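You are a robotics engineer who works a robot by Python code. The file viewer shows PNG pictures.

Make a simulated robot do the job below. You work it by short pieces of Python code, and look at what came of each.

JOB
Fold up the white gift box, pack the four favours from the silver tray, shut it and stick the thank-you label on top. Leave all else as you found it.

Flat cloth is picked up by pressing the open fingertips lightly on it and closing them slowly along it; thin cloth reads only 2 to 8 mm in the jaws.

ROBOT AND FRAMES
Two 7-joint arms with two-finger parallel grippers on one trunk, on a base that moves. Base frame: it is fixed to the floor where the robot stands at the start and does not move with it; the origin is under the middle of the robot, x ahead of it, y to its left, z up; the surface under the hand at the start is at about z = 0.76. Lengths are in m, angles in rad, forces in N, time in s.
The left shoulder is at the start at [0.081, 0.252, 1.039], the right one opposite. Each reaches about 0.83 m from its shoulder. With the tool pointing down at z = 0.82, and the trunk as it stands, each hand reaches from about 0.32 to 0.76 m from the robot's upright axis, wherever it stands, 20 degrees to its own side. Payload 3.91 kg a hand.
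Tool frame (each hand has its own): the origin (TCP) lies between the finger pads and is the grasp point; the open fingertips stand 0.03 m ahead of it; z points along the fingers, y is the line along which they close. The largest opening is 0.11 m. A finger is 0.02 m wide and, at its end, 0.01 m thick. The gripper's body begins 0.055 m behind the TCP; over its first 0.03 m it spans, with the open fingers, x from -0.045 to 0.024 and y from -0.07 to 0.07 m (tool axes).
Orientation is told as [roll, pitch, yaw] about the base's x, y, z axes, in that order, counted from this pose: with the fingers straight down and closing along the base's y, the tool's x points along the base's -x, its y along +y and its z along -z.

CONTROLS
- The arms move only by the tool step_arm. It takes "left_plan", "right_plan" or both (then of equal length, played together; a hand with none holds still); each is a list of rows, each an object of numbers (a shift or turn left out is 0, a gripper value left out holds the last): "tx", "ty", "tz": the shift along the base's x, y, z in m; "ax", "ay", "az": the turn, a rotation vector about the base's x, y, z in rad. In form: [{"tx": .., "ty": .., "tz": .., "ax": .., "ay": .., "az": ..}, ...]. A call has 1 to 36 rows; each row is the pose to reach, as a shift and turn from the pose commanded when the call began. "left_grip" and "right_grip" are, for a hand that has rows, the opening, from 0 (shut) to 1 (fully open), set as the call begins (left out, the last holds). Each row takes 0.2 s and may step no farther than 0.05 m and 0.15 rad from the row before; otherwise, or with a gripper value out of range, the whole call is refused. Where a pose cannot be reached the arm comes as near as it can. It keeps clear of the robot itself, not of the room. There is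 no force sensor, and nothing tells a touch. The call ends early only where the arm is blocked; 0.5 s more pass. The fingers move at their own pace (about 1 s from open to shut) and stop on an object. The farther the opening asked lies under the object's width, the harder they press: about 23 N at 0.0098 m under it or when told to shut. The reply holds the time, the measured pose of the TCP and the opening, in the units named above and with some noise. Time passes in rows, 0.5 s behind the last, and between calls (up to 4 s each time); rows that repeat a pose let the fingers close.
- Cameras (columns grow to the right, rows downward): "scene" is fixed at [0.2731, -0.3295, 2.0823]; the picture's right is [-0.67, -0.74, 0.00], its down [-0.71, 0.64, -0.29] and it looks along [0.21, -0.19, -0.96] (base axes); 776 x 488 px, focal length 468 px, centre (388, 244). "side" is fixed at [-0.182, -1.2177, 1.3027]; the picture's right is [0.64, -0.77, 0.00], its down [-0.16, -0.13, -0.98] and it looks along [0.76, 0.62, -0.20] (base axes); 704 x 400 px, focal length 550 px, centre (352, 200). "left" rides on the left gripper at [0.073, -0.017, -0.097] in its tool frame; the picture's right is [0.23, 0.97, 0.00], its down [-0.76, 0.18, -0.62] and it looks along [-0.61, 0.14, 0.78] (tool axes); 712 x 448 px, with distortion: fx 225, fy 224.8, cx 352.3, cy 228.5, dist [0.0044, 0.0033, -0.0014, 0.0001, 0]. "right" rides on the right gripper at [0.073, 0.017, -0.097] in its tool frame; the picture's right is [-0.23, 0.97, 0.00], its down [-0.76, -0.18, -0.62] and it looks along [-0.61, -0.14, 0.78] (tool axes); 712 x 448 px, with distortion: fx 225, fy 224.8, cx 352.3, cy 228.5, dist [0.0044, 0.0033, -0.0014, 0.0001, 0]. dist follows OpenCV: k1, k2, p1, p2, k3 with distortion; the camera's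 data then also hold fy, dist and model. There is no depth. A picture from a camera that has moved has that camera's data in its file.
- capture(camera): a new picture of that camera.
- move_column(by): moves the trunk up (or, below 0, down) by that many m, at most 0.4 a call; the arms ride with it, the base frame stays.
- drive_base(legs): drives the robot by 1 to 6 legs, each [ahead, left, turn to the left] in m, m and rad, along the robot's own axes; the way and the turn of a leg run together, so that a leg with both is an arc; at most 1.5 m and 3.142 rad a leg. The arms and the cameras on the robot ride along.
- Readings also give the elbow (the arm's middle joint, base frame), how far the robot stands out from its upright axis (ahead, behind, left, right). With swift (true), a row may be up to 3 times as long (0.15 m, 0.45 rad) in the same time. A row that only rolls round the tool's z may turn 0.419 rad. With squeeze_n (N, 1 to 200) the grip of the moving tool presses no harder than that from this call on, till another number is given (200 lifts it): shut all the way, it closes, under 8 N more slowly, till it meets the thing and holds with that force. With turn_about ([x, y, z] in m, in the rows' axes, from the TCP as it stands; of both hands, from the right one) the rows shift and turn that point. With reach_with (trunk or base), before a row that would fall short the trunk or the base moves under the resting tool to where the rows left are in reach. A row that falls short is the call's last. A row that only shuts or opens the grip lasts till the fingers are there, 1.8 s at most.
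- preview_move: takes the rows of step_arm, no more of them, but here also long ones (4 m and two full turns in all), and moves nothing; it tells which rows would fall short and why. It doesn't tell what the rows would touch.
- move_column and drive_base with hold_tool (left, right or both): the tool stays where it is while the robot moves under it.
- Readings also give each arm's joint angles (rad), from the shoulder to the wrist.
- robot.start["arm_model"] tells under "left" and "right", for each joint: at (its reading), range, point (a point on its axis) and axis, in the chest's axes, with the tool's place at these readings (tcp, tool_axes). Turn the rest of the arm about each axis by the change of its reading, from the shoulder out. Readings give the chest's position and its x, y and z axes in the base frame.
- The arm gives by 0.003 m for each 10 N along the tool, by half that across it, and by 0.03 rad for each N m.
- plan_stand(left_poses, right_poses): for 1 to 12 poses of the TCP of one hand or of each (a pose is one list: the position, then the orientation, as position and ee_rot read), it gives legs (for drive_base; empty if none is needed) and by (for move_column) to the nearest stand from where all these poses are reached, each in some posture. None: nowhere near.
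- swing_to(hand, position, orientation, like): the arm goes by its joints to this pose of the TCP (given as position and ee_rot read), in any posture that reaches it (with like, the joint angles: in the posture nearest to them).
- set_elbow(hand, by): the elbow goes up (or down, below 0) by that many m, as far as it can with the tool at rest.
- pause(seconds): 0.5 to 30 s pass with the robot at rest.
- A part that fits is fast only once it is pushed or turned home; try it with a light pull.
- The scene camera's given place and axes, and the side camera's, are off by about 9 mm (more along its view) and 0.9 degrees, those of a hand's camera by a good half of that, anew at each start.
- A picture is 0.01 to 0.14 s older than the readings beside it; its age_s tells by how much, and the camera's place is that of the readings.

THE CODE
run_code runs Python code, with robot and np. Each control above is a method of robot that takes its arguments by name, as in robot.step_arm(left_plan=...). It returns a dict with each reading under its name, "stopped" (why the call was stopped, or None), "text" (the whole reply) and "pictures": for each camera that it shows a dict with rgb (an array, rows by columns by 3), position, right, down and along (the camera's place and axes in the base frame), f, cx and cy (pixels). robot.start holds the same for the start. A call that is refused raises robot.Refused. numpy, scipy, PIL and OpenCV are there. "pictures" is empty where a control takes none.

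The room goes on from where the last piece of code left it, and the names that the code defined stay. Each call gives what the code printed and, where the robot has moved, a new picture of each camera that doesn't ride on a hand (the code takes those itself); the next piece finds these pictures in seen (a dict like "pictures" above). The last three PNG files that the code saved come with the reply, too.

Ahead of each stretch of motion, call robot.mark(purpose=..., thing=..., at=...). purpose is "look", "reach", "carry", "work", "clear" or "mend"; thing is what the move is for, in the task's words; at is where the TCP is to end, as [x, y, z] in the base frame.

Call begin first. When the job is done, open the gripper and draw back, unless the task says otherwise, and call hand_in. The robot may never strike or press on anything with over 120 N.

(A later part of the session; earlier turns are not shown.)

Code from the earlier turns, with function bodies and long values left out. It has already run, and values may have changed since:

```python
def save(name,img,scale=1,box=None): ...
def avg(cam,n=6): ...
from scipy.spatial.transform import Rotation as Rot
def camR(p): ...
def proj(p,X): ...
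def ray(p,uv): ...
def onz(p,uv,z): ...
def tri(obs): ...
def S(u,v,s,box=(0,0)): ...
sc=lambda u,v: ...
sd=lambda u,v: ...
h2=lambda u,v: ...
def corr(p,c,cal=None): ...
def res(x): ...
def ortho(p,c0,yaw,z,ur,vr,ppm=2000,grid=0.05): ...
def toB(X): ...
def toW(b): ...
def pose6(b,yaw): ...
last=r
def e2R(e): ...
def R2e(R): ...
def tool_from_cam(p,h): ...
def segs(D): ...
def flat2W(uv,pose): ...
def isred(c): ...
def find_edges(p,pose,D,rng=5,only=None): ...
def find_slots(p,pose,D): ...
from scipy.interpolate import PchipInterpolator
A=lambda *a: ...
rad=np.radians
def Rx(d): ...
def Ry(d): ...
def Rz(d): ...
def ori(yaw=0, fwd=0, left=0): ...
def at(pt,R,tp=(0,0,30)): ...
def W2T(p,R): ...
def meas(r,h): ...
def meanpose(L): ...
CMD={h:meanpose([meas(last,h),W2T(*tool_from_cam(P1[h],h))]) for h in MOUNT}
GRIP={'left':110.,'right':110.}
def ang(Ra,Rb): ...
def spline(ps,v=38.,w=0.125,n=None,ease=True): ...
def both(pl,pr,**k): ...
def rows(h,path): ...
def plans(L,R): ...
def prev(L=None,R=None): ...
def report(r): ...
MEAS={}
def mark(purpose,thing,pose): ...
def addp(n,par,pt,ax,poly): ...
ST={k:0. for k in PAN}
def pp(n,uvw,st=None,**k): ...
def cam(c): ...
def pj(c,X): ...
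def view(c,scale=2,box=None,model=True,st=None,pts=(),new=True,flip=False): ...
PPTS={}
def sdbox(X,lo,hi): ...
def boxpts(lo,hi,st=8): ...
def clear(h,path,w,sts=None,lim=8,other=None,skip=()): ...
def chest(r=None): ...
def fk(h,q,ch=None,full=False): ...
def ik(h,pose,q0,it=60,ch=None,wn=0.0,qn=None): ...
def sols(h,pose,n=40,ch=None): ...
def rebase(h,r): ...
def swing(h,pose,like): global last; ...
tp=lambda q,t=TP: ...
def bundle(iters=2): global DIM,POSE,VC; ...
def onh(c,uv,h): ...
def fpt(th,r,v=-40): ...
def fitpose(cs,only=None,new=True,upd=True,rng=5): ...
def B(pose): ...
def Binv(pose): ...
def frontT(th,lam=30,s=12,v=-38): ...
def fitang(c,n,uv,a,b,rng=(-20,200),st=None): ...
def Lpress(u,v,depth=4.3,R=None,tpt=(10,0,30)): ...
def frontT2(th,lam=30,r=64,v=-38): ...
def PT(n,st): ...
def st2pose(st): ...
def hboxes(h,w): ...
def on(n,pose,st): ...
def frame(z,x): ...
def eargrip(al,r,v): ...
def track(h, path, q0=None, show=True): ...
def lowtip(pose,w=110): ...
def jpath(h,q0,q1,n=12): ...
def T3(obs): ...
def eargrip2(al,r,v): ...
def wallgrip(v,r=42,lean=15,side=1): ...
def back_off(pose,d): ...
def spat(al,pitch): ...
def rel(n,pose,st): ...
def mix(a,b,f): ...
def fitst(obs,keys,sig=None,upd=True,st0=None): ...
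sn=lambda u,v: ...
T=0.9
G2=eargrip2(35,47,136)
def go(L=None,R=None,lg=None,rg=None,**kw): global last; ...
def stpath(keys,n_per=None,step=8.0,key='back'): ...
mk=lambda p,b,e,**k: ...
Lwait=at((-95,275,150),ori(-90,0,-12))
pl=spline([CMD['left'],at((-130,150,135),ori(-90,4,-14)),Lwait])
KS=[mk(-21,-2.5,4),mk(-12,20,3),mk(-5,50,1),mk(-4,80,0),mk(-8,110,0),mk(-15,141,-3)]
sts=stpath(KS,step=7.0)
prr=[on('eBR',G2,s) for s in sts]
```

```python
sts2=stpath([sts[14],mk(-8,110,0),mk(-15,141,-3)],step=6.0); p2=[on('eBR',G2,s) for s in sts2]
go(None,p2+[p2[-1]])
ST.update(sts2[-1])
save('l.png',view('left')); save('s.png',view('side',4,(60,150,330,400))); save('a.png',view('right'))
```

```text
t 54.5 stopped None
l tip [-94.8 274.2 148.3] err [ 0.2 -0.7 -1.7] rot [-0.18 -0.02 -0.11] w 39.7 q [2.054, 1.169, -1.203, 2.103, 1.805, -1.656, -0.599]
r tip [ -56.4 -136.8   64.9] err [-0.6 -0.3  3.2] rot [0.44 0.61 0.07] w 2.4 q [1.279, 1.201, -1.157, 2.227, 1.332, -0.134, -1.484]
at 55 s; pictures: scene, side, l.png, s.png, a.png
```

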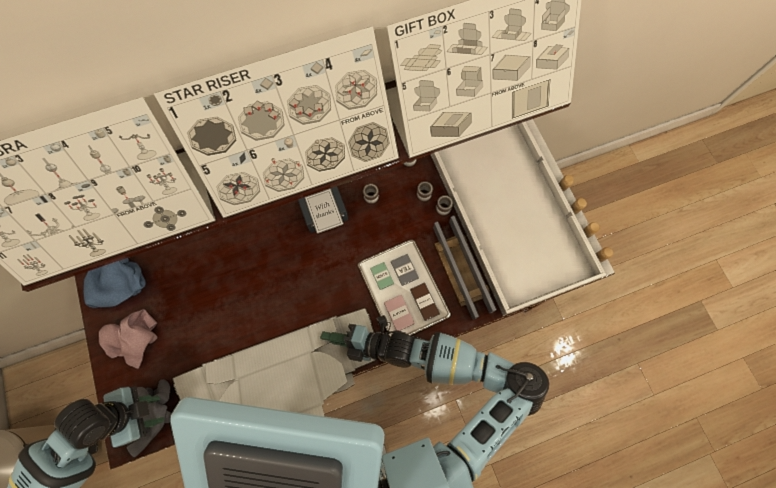

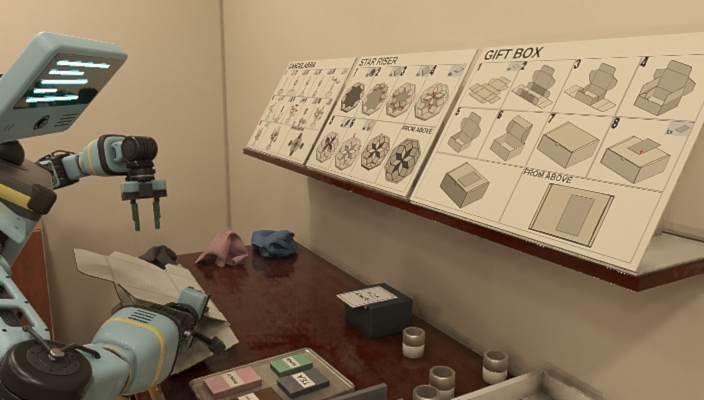

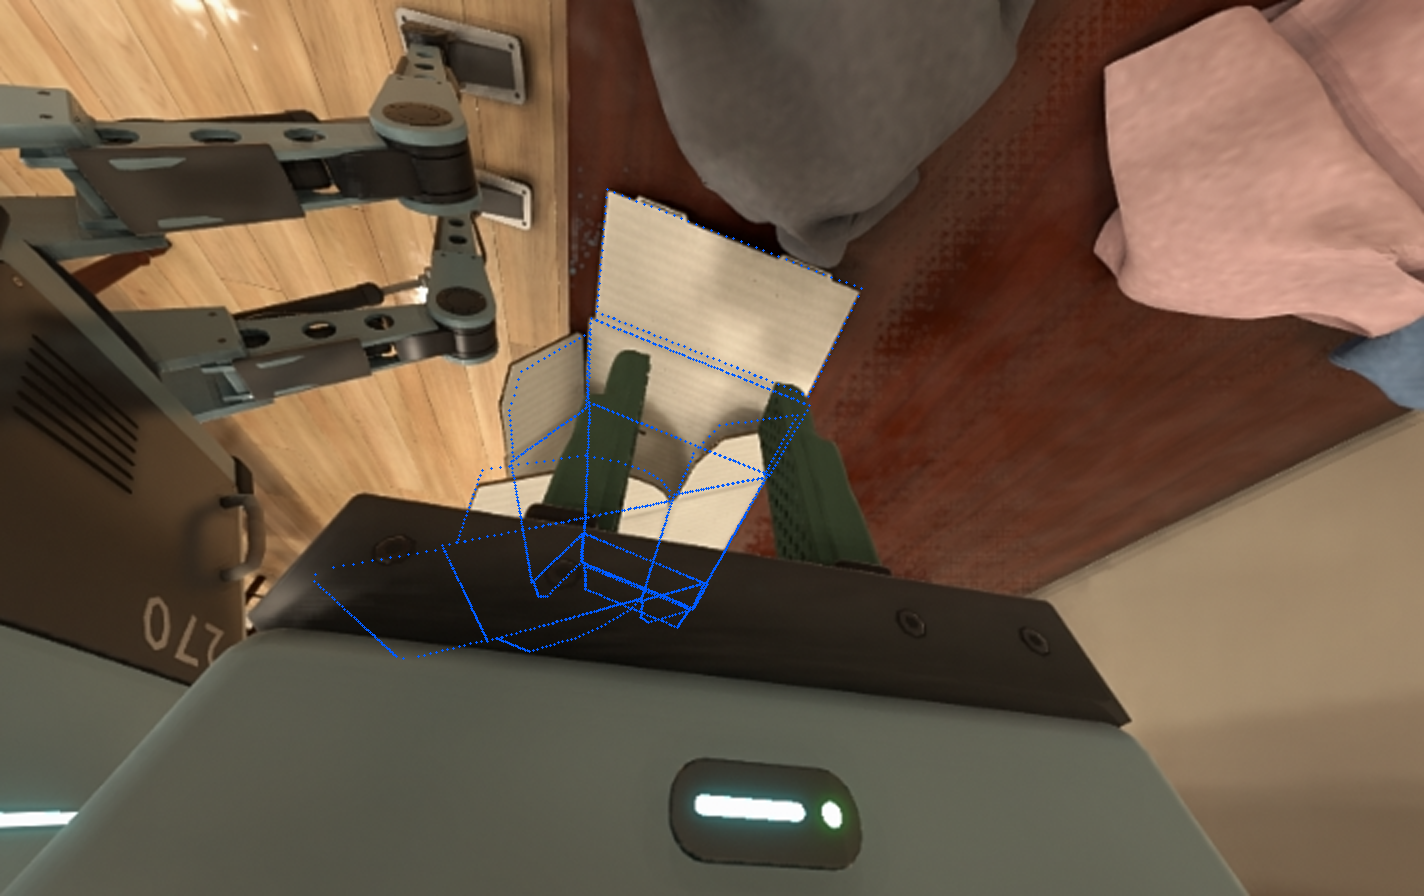

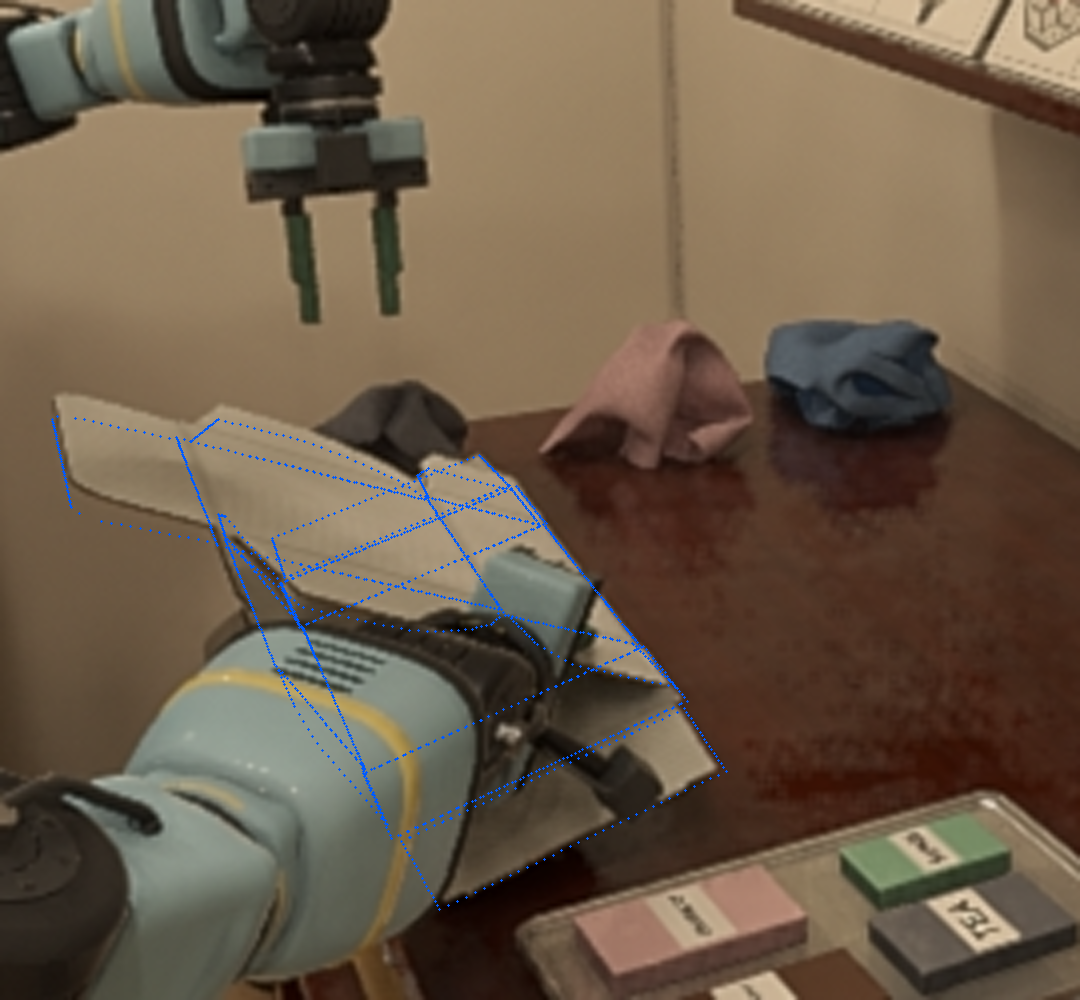

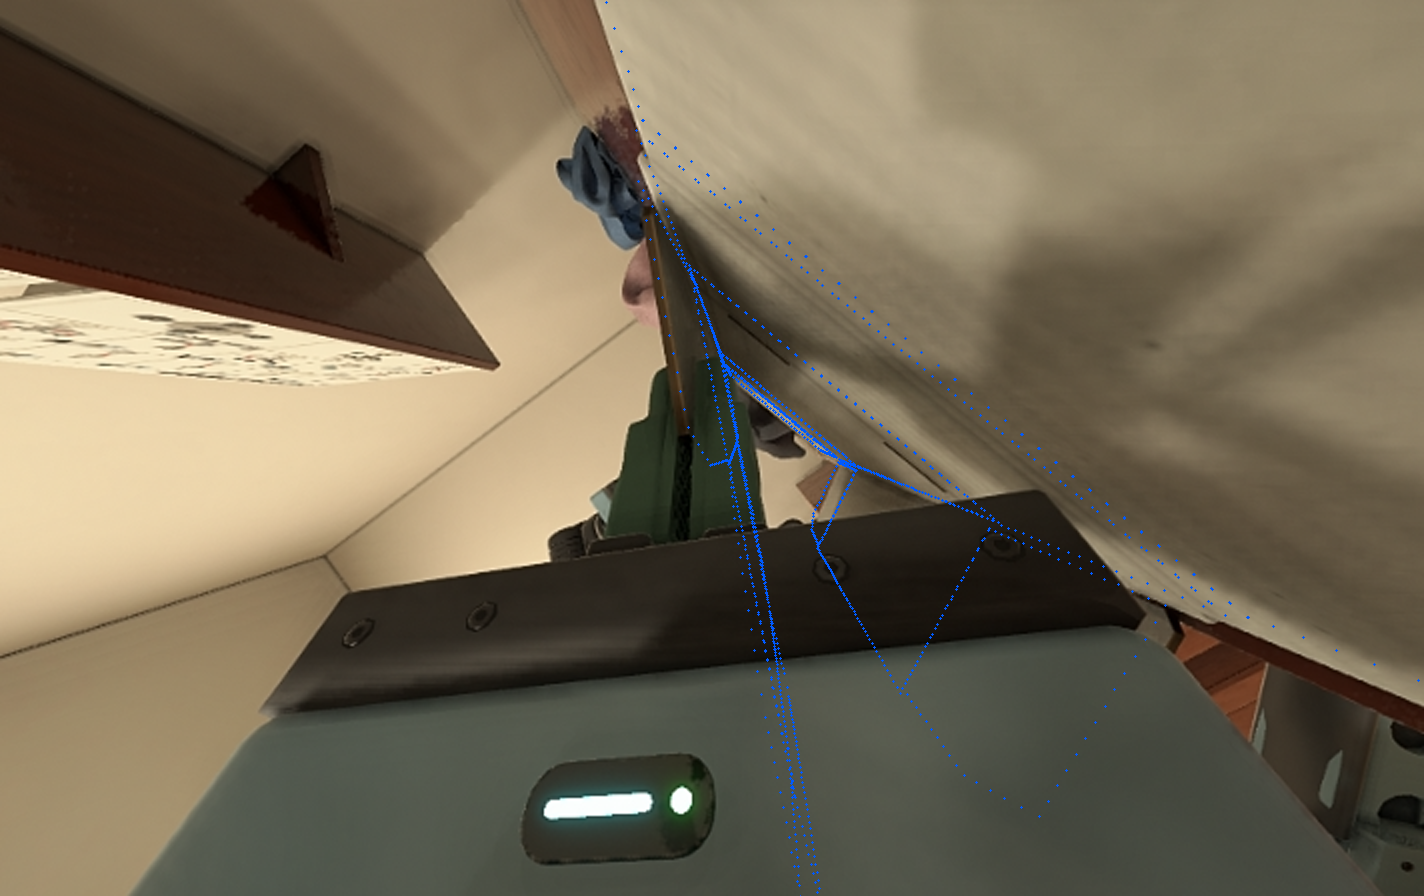

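```python
KB=[mk(-15,141,-3),mk(-8,110,0,du=-78),mk(-3,88,0,du=-64),mk(0,72,0,du=-56,dh=1.2)]
stb=stpath(KB,step=6.0); prb=[on('eBR',G2,s) for s in stb]
prev(None,prb); mark('carry','white gift box: back wall',prb[-1]); go(None,prb)
go(None,[CMD['right']],rg=44)
ST.update(stb[-1]); ST['dh']=1.0; save('a.png',view('right')); save('l.png',view('left')); save('s.png',view('scene',4,(150,190,430,430)))
```

```text
preview: every row is in reach
t 57.8 stopped None
l tip [-94.8 274.1 148.5] err [ 0.2 -0.8 -1.5] rot [-0.17 -0.03 -0.11] w 39.7 q [2.061, 1.168, -1.199, 2.103, 1.81, -1.662, -0.595]
r tip [  35.  -136.6   46.5] err [0.5 0.2 0.6] rot [-0.04 -0.06  0.27] w 2.3 q [1.726, 0.698, -1.206, 1.3, 2.21, -1.3, -1.025]
t 58.7 stopped None
l tip [-94.9 274.1 148.4] err [ 0.1 -0.8 -1.6] rot [-0.18 -0.02 -0.12] w 39.7 q [2.061, 1.168, -1.199, 2.103, 1.81, -1.662, -0.595]
r tip [  35.3 -136.4   46.1] err [0.7 0.4 0.2] rot [-0.1 -0.   0.1] w 44.3 q [1.724, 0.698, -1.204, 1.302, 2.208, -1.299, -1.021]
at 59 s; pictures: scene, side, a.png, l.png, s.png
```

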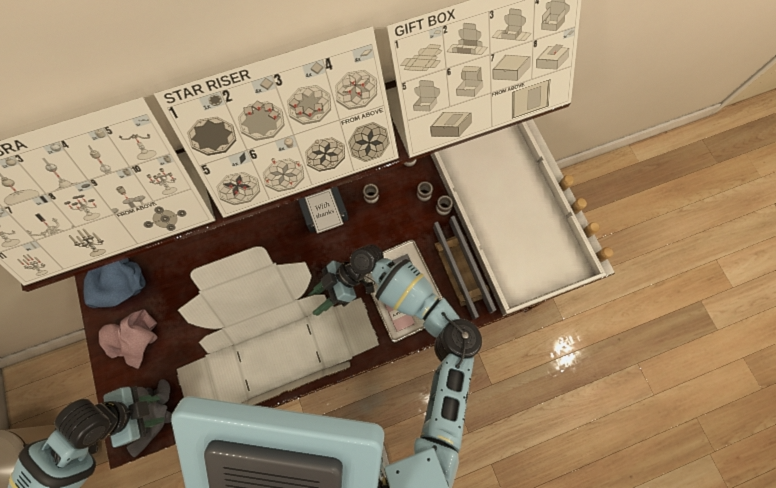

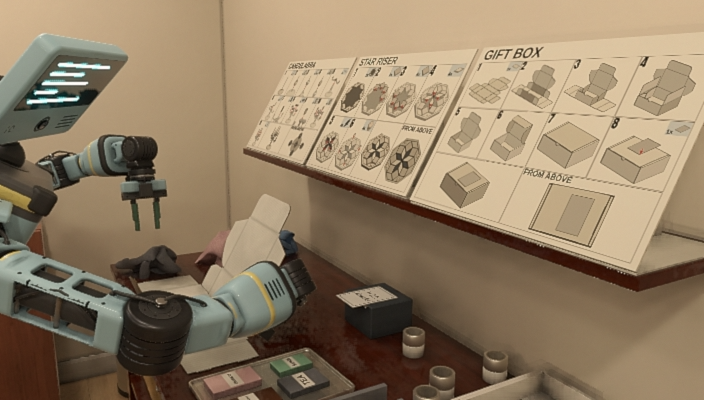

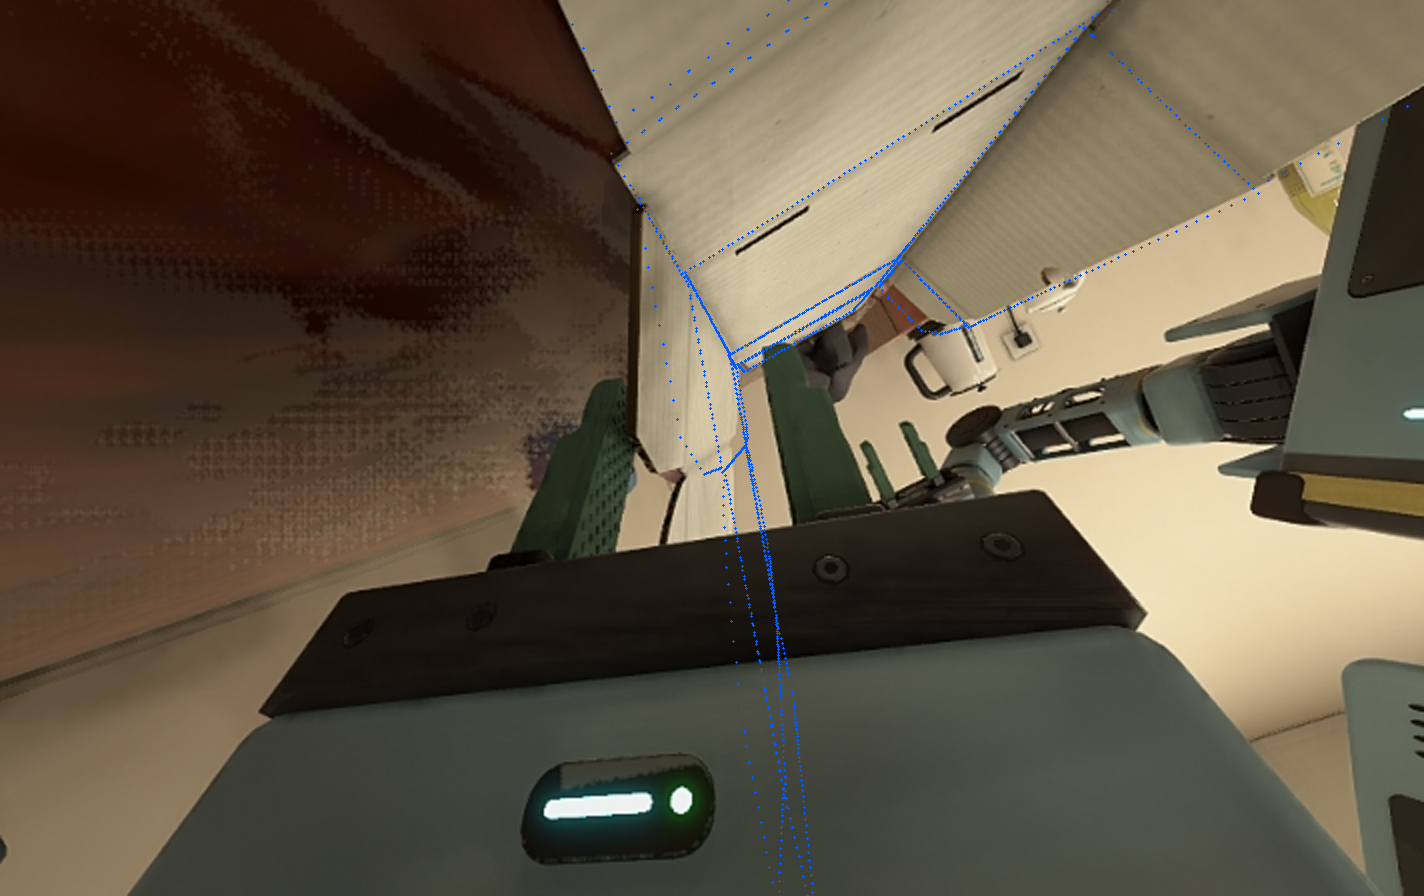

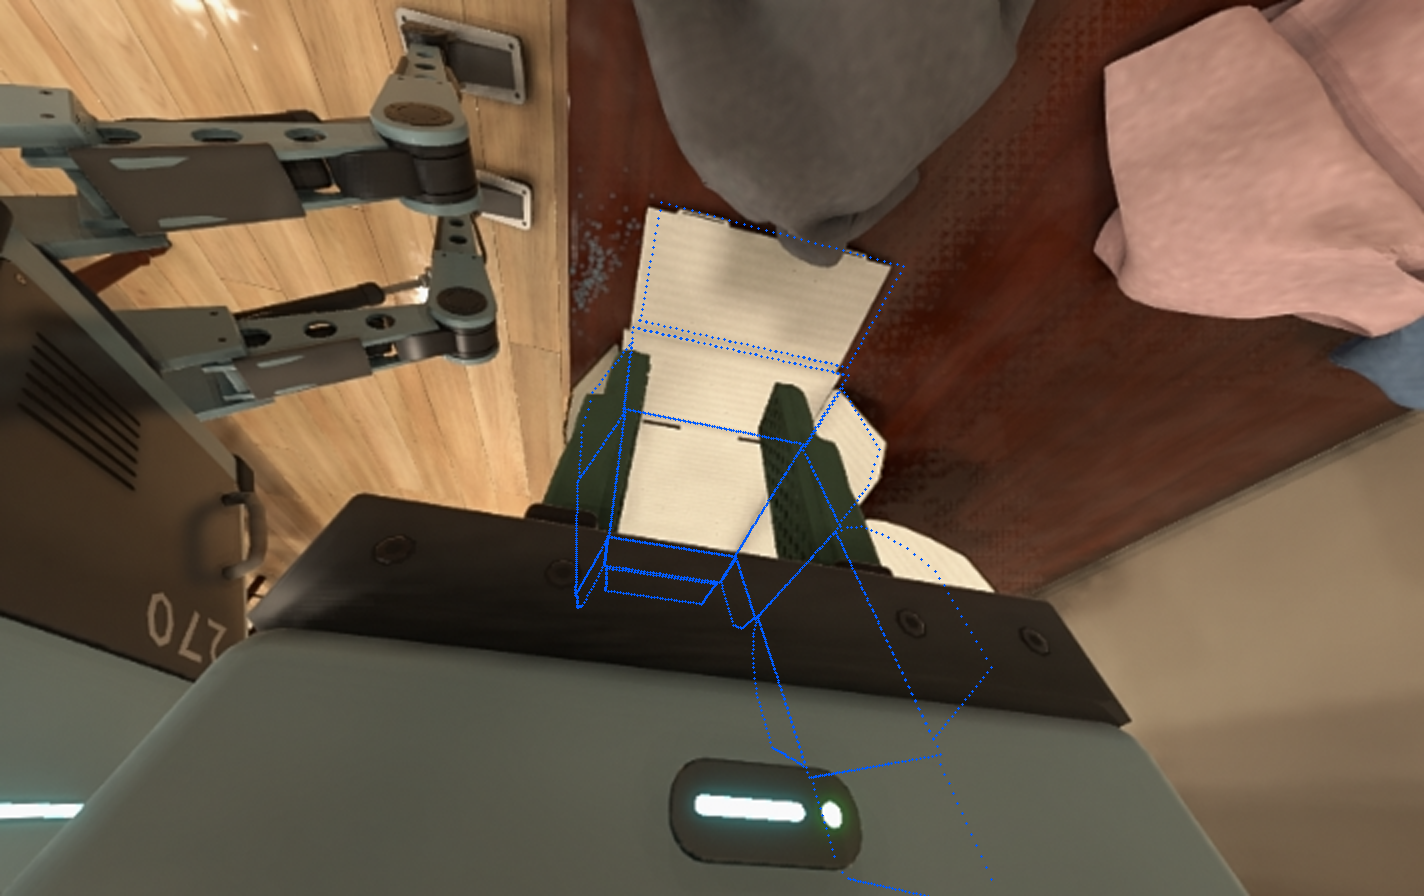

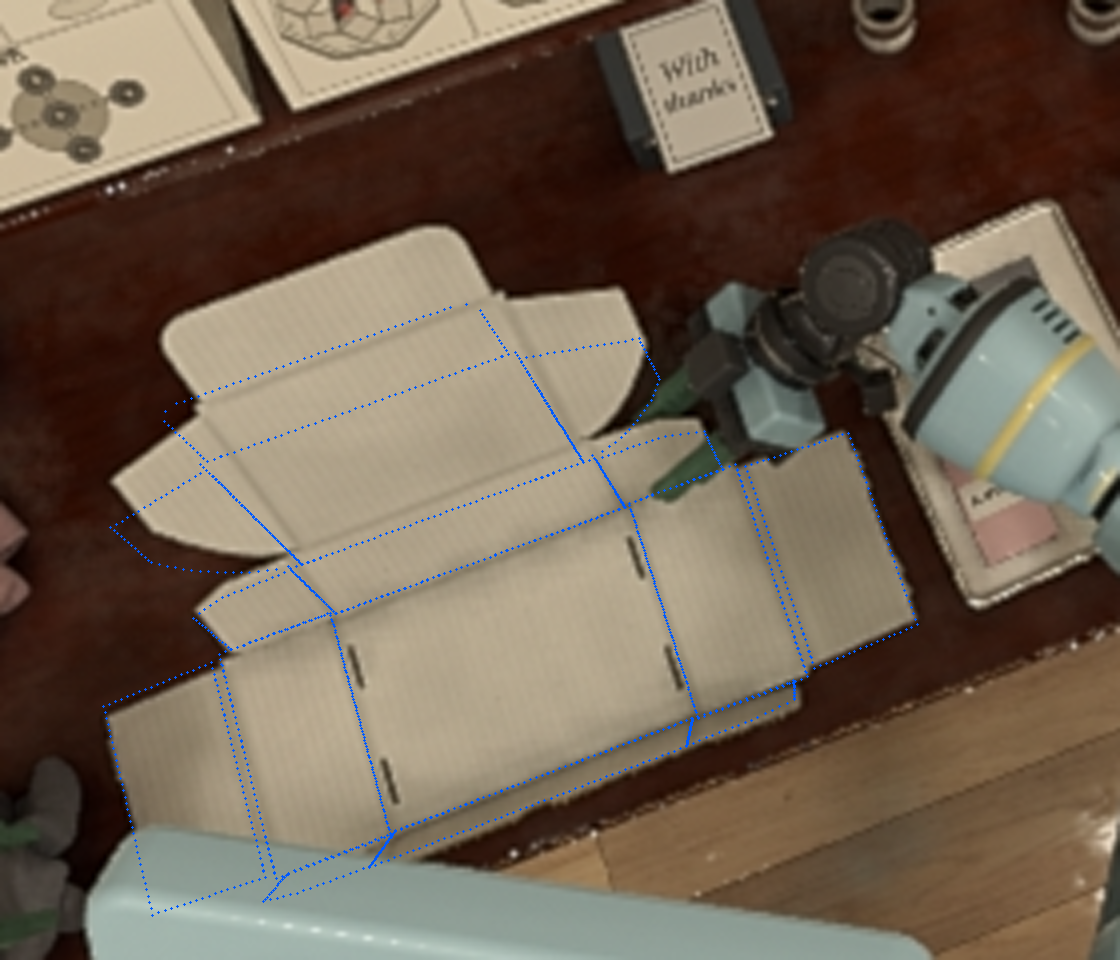

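```python
obs=[('scene','flapR',(273,-166.2,T),sn(624,288)),('scene','flapL',(273,166.2,T),sn(111,481)),('scene','inR',(71.3,-269.3,T),sn(848,433)),('scene','inR',(-71.3,-269.3,T),sn(916,623)),('scene','inL',(71.3,269.3,T),sn(105,716)),
('scene','tuck',((372,-60,T),(372,60,T)),sn(300,268)),('scene','base',(40.7,101.7,T),sn(356,667)),('scene','base',(-40.7,101.7,T),sn(389,781)),('scene','base',(40.7,-101.7,T),sn(635,558)),('scene','base',(-40.7,-101.7,T),sn(673,668)),
('scene','eBL',(138,177.6,T),sn(196,609)),('scene','eFR',(-138,-177.6,T),sn(800,707)),
('left','inL',(-71.3,269.3,T),h2(649,207)),('left','inL',(71.3,269.3,T),h2(893,265)),
('right','eBR',(138,-177.6,T),h2(638,440)),('right','eBR',(150,-153,T),h2(660,472)),('right','base',(40.7,-101.7,T),h2(771,231)),('right','base',(-40.7,-101.7,T),h2(975,103)),('right','front',((-154.4,-105,T),(-154.4,105,T)),h2(1150,238))]
fitst(obs,['du','dv','dyaw','front','back','lid','eBR'],dict(eBR=5,lid=5))
clear('right',[MEAS['right']],44,lim=6)
```

```text
{'du': -58.2, 'dv': -1.0, 'dyaw': 0.6, 'front': 70.3, 'back': 60.2, 'lid': -2.6, 'eBR': 0.9} res [-1.1 -0.1 -0.7 -1.1 -0.6 -0.5  0.3 -0.3  0.  -0.4  1.  -0.4 -0.2 -0.3  0.1  0.1 -0.   0.   0.4 -0.9  0.2 -0.6 -1.   0.2 -1.6  0.5 -0.2 -0.1  0.8
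  0.1  2.4  0.  -0.9  1.7 -1.8 -0.7]
clear right {}
at 59 s; pictures: none, as the robot has not moved
```

```python
CMD['left']=(CMD['left'][0]+A(0.1,-0.75,-1.6),Rot.from_rotvec(rad([-.18,-.02,-.11])).as_matrix()@CMD['left'][1])
ST['eBR']=0
def mind(h,pose,w,n,st,parts=None):
    X=(pp(n,PPTS[n],st)-pose[0])@pose[1]; return min(sdbox(X,*b).min() for k,b in hboxes(h,w).items() if parts is None or k in parts)
def pusher(h,n,xy,st,R,w=0,gap=1.2,side=-1,tpt=(0,0,30)):
    c=pp(n,A(*xy,0),st); nv=PT(n,st)[0][:,2]*side; s=45.
    for i in range(60):
        d=mind(h,at(c+nv*s,R,tpt),w,n,st,['tip+','tip-','fin+','fin-'])-gap
        if d<0.05: break
        s-=d
    return at(c+nv*s,R,tpt)
def spat2(s,al,pitch,roll=0):
    # hand from side s (-1 right, +1 left) pointing inward; al>0: pointing toward the robot; camera toward the robot
    a,p=rad(al),rad(pitch); R=frame((-np.sin(a)*np.cos(p),-s*np.cos(a)*np.cos(p),-np.sin(p)),(-np.cos(a),s*np.sin(a),0)); return R@Rz(roll)
def earstroke(s,which,st0,emax=140):
    h='right' if s<0 else 'left'; n='e'+which+('R' if s<0 else 'L'); wall='back' if which=='B' else 'front'; sg=1 if which=='B' else -1
    es=[0,12,28,45,62,79,96,112,126,emax-4,emax]; out=[];sts=[]
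    for e in es:
        f=e/emax; dw=(8*np.cos(rad(e))*min(1,e/30)) if which=='B' else 0
        st={**st0,n:e,wall:st0[wall]+dw}
        R=Rz(st0['dyaw'])@(spat2(s,24-42*f,36+12*f) if which=='B' else spat2(s,-4+20*f,46))
        out.append(pusher(h,n,(sg*(76.5+(33 if which=='B' else 36)),s*157),st,R)); sts.append(st)
    return out,sts
SA={**ST,'front':86}
pb,sb=earstroke(-1,'B',SA); pf,sf=earstroke(-1,'F',{**SA,'eBR':72})
for p_ in pb: print(np.round(tp(p_,(0,0,30))),end=' ')
print(); clear('right',pb,0,sb,lim=12)
for p_ in pf: print(np.round(tp(p_,(0,0,30))),end=' ')
print(); clear('right',pf,0,sf,lim=12)
q=track('right',[pb[0],pb[5],pb[-1],pf[0],pf[5],pf[-1]])
```

```text
[  54. -157.   19.] [  40. -159.   28.] [  22. -158.   36.] [   8. -151.   42.] [  -2. -141.   48.] [  -8. -125.   53.] [  -9. -108.   56.] [ -6. -93.  56.] [ -0. -81.  55.] [  5. -73.  52.] [  7. -70.  51.] 
clear right {('tip+', 'eBR'): (1.2, 2), ('fin+', 'eBR'): (1.2, 0), ('tip-', 'table'): (11.2, 0), ('fin-', 'eBR'): (11.9, 0), ('body', 'flapR'): (11.7, 0), ('tip-', 'eBR'): (3.5, 10)}
[-150. -159.   36.] [-137. -161.   37.] [-123. -159.   38.] [-107. -152.   39.] [ -95. -141.   40.] [ -87. -126.   40.] [ -84. -108.   41.] [-85. -96.  41.] [-88. -85.  40.] [-92. -77.  40.] [-94. -74.  40.] 
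clear right {('tip+', 'eFR'): (1.2, 1), ('fin+', 'eFR'): (1.2, 0), ('tip-', 'eFR'): (3.4, 1), ('fin-', 'eFR'): (2.7, 0)}
[ 1.86  0.53 -1.42  0.9   2.31 -1.54 -0.17] err 0.0 wrist [ 129. -319.  149.] elbow [-165. -396.  201.]
[ 1.93  0.89 -1.51  1.74  2.08 -0.93  0.57] err 0.0 wrist [  -5. -287.  203.] elbow [-231. -495.  234.]
[ 2.1   0.78 -1.71  1.88  1.65 -0.7   1.31] err 0.0 wrist [ -37. -211.  214.] elbow [-201. -468.  265.]
[ 2.01  1.26 -1.74  2.31  1.8  -0.72  0.87] err 0.0 wrist [-159. -312.  194.] elbow [-330. -560.  260.]
[ 2.03  0.99 -1.68  1.99  2.05 -0.87  0.58] err 0.0 wrist [ -66. -278.  199.] elbow [-253. -516.  255.]
[ 2.03  0.82 -1.68  1.93  2.07 -0.91  0.55] err 0.0 wrist [ -50. -221.  198.] elbow [-212. -478.  249.]
at 59 s; pictures: none, as the robot has not moved
```

```python
GL=wallgrip(45,r=40)
Lg=on('front',GL,ST)
pl=spline([CMD['left'],(back_off(Lg,62)[0]+A(6,40,12),Lg[1]),back_off(Lg,50),Lg])
r0_=CMD['right']; Rb=back_off(pb[0],42)
pr=spline([r0_,back_off(r0_,48),(Rb[0]+A(0,0,10),Rb[1])],n=len(pl))
print(len(pl),max(ang(a[1],b[1]) for a,b in zip([r0_]+pr,pr)))
pl,pr=both([CMD['left'],(back_off(Lg,62)[0]+A(6,40,12),Lg[1]),back_off(Lg,50),Lg],[r0_,back_off(r0_,48),(Rb[0]+A(0,0,10),Rb[1])])
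print(len(pl)); prev(pl,pr); clear('left',pl,40,lim=12); clear('right',pr,44,lim=12); q=track('left',pl[::3]+[Lg])
```

```text
10 0.14346729709266853
12
preview: left hand would fall short: row 6, 7, 8, 9 (row 6: joint 4 at its end (1 is at the shoulder); short by 0.018 m and 0.035 rad; another posture of the arm reaches the last pose; with reach_with the robot looks for a place from which the rows are in reach)
clear left {}
clear right {('tip-', 'eBR'): (6.3, 0)}
[ 2.08  1.17 -1.21  2.17  1.8  -1.62 -0.54] err 0.0 wrist [-110.  308.  363.] elbow [-289.  546.  282.]
[ 2.09  1.07 -1.25  2.45  1.63 -1.5  -0.2 ] err 0.0 wrist [-181.  237.  345.] elbow [-261.  528.  281.]
[ 2.19  0.8  -1.46  2.51  1.38 -1.43  0.13] err 14.8 wrist [-213.  161.  317.] elbow [-195.  468.  295.]
[ 2.12  0.56 -1.59  2.5   1.1  -1.45  0.36] err 0.0 wrist [-234.  105.  270.] elbow [-151.  402.  271.]
[ 2.06  0.56 -1.66  2.44  1.   -1.41  0.33] err 0.0 wrist [-221.   99.  239.] elbow [-151.  399.  252.]
at 59 s; pictures: scene, side
```

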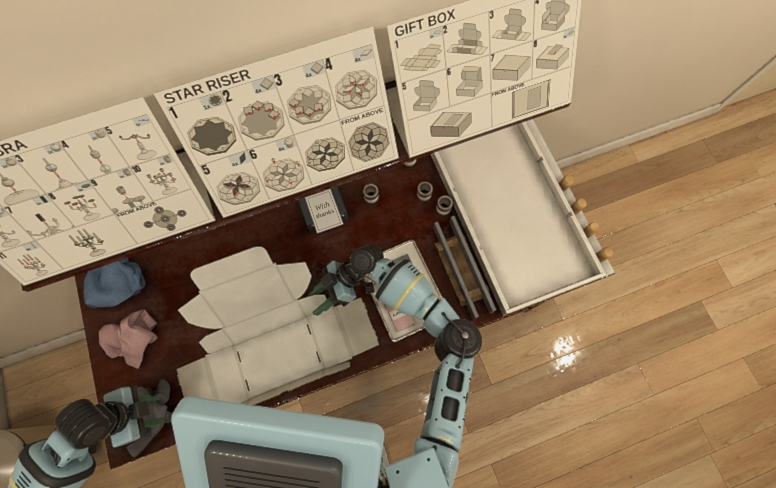

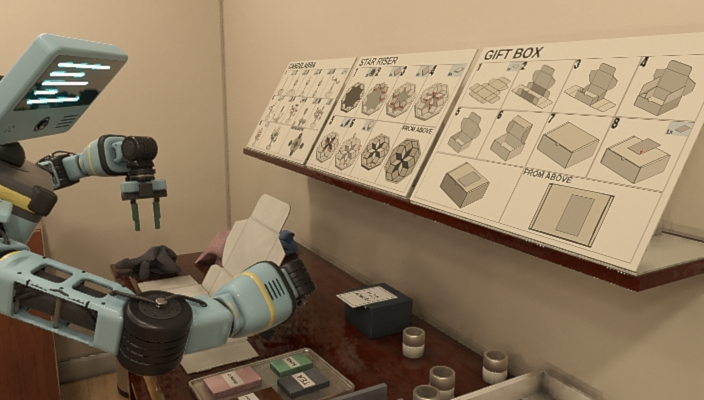

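```python
Lg=on('front',GL,SA)
pl,pr=both([CMD['left'],(back_off(Lg,66)[0]+A(8,50,12),Lg[1]),(back_off(Lg,52)[0]+A(-3,0,0),Lg[1]),Lg],[r0_,back_off(r0_,48),(Rb[0]+A(0,0,10),Rb[1])])
r=prev(pl,pr); clear('left',pl,64,lim=12); q=track('left',pl[::3]+[Lg])
if 'every row' in r['text'] and max(a[3] for a in q)<2.48:
    mark('reach','white gift box: front wall',Lg); go(pl,pr,lg=64)
    Lh=(Lg[0]+A(0,0,-2),Lg[1])
    pr=[CMD['right']]*2+spline([CMD['right'],Rb,pb[0]],v=16)
    pl=[Lg]*5+[Lh]
    mark('reach','white gift box: right back ear',pb[0]); go(pl,pr,lg=0,rg=0)
    ST['front']=86
    save('a.png',view('right')); save('l.png',view('left')); save('s.png',view('scene',4,(150,190,430,430)))
```

```text
preview: every row is in reach
clear left {('tip-', 'front'): (12.0, 11), ('fin-', 'front'): (10.7, 11)}
[ 2.08  1.15 -1.22  2.13  1.81 -1.64 -0.54] err 0.0 wrist [-100.  307.  363.] elbow [-283.  542.  281.]
[ 2.09  0.99 -1.27  2.26  1.74 -1.55 -0.28] err 0.0 wrist [-128.  234.  350.] elbow [-240.  513.  279.]
[ 2.09  0.79 -1.34  2.31  1.6  -1.48 -0.04] err 0.0 wrist [-151.  164.  328.] elbow [-192.  465.  273.]
[ 2.03  0.6  -1.44  2.27  1.44 -1.43  0.11] err 0.0 wrist [-159.  105.  285.] elbow [-157.  412.  252.]
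[ 1.98  0.58 -1.5   2.24  1.35 -1.39  0.09] err 0.0 wrist [-153.  100.  253.] elbow [-158.  408.  235.]
t 61.5 stopped None
l tip [-139.1   44.2   41.2] err [-1.   1.   0.4] rot [ 0.29 -0.01 -0.11] w 63.7 q [1.944, 0.586, -1.454, 2.239, 1.344, -1.428, 0.079]
r tip [  68.1 -188.1   54.6] err [-0.4 -0.4  0.6] rot [-0.11  0.07  0.07] w 44.3 q [1.913, 0.522, -1.363, 0.796, 2.288, -1.667, -0.173]
t 64.0 stopped None
l tip [-139.    43.5   41.3] err [-1.1  0.4  2.4] rot [ 0.19 -0.34  0.08] w 2.8 q [1.944, 0.586, -1.452, 2.244, 1.337, -1.429, 0.086]
r tip [  54.  -157.9   19.1] err [-0.3 -1.  -0.2] rot [-0.12  0.08  0.15] w 0.0 q [1.857, 0.527, -1.398, 0.902, 2.293, -1.548, -0.155]
at 64 s; pictures: scene, side, a.png, l.png, s.png
```

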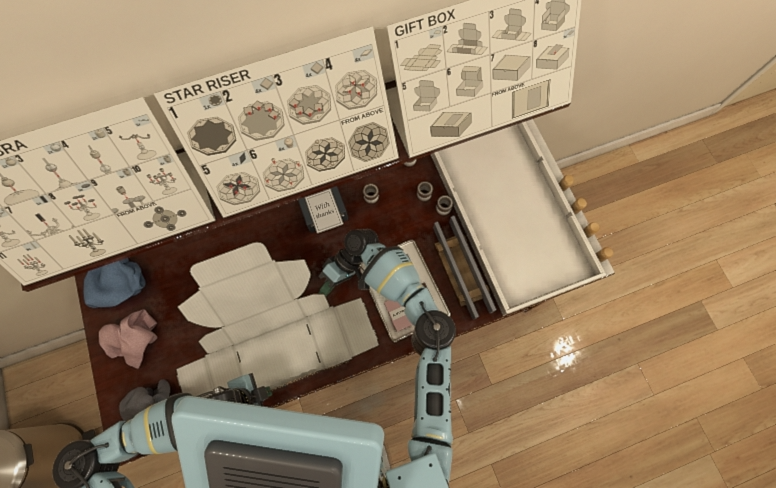

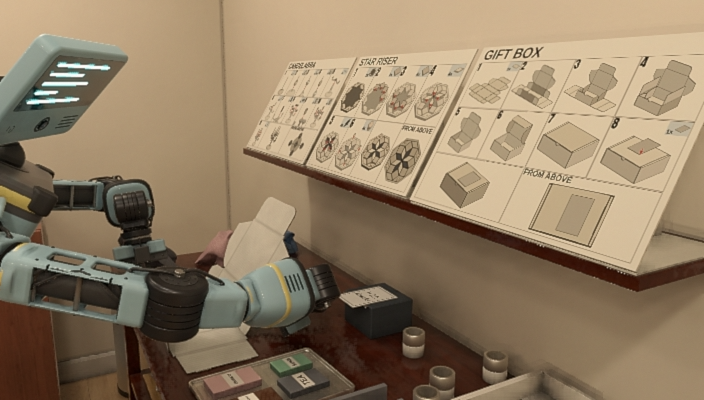

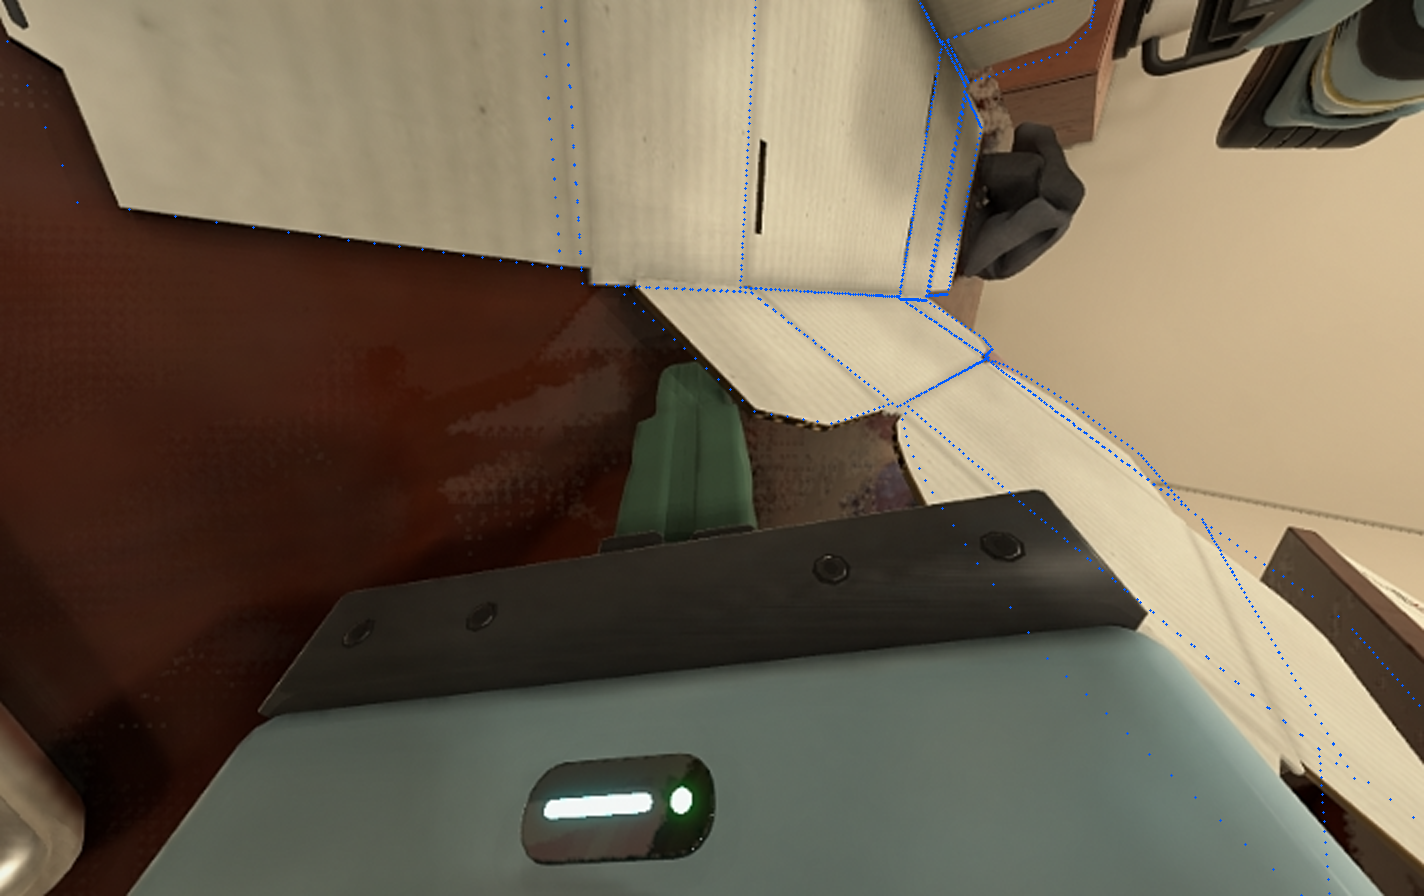

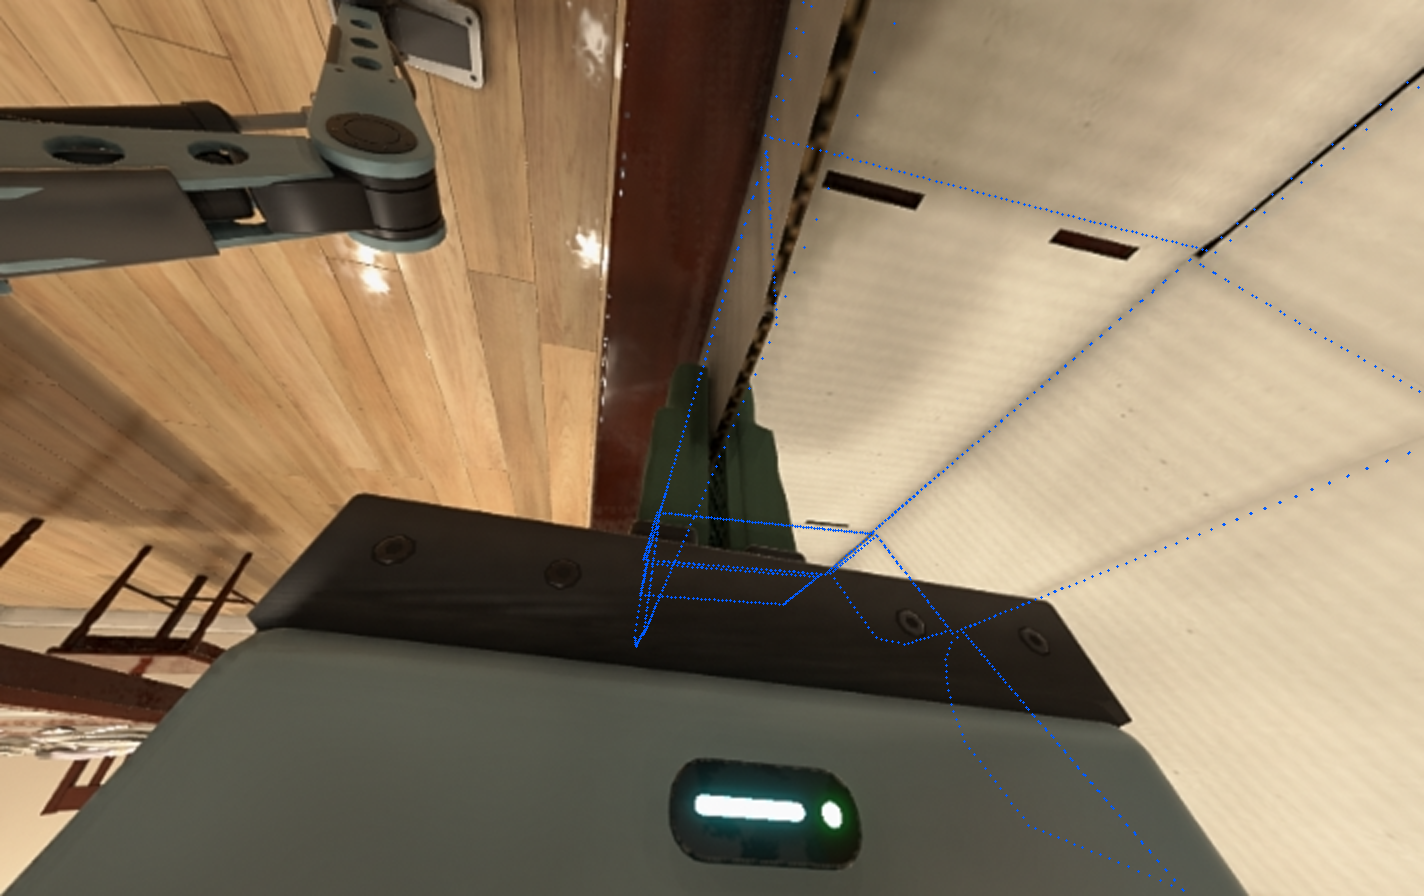

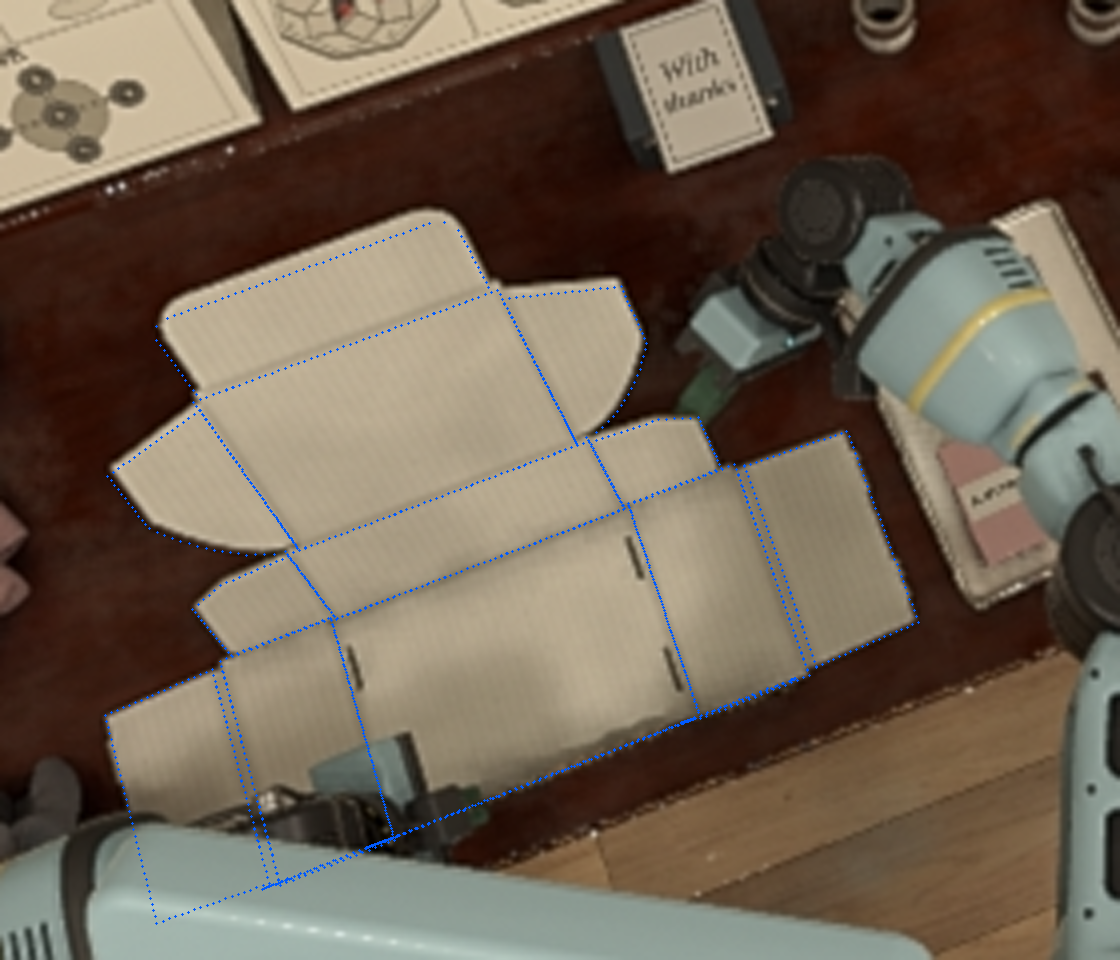

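```python
mark('work','white gift box: right back ear',pb[-1]); go(None,pb[1:])
ST.update(eBR=140,back=sb[-1]['back'])
save('a.png',view('right')); save('l.png',view('left')); save('s.png',view('scene',4,(150,190,430,430)))
```

```text
t 66.5 stopped None
l tip [-139.2   42.9   41.3] err [-1.3 -0.2  2.4] rot [ 0.18 -0.32  0.07] w 2.8 q [1.943, 0.585, -1.454, 2.243, 1.337, -1.428, 0.086]
r tip [  6.5 -69.   51.4] err [-0.3  1.3  0.7] rot [-0.08 -0.04 -0.2 ] w 0.0 q [2.059, 0.778, -1.656, 1.887, 1.618, -0.728, 1.333]
at 66 s; pictures: scene, side, a.png, l.png, s.png
```

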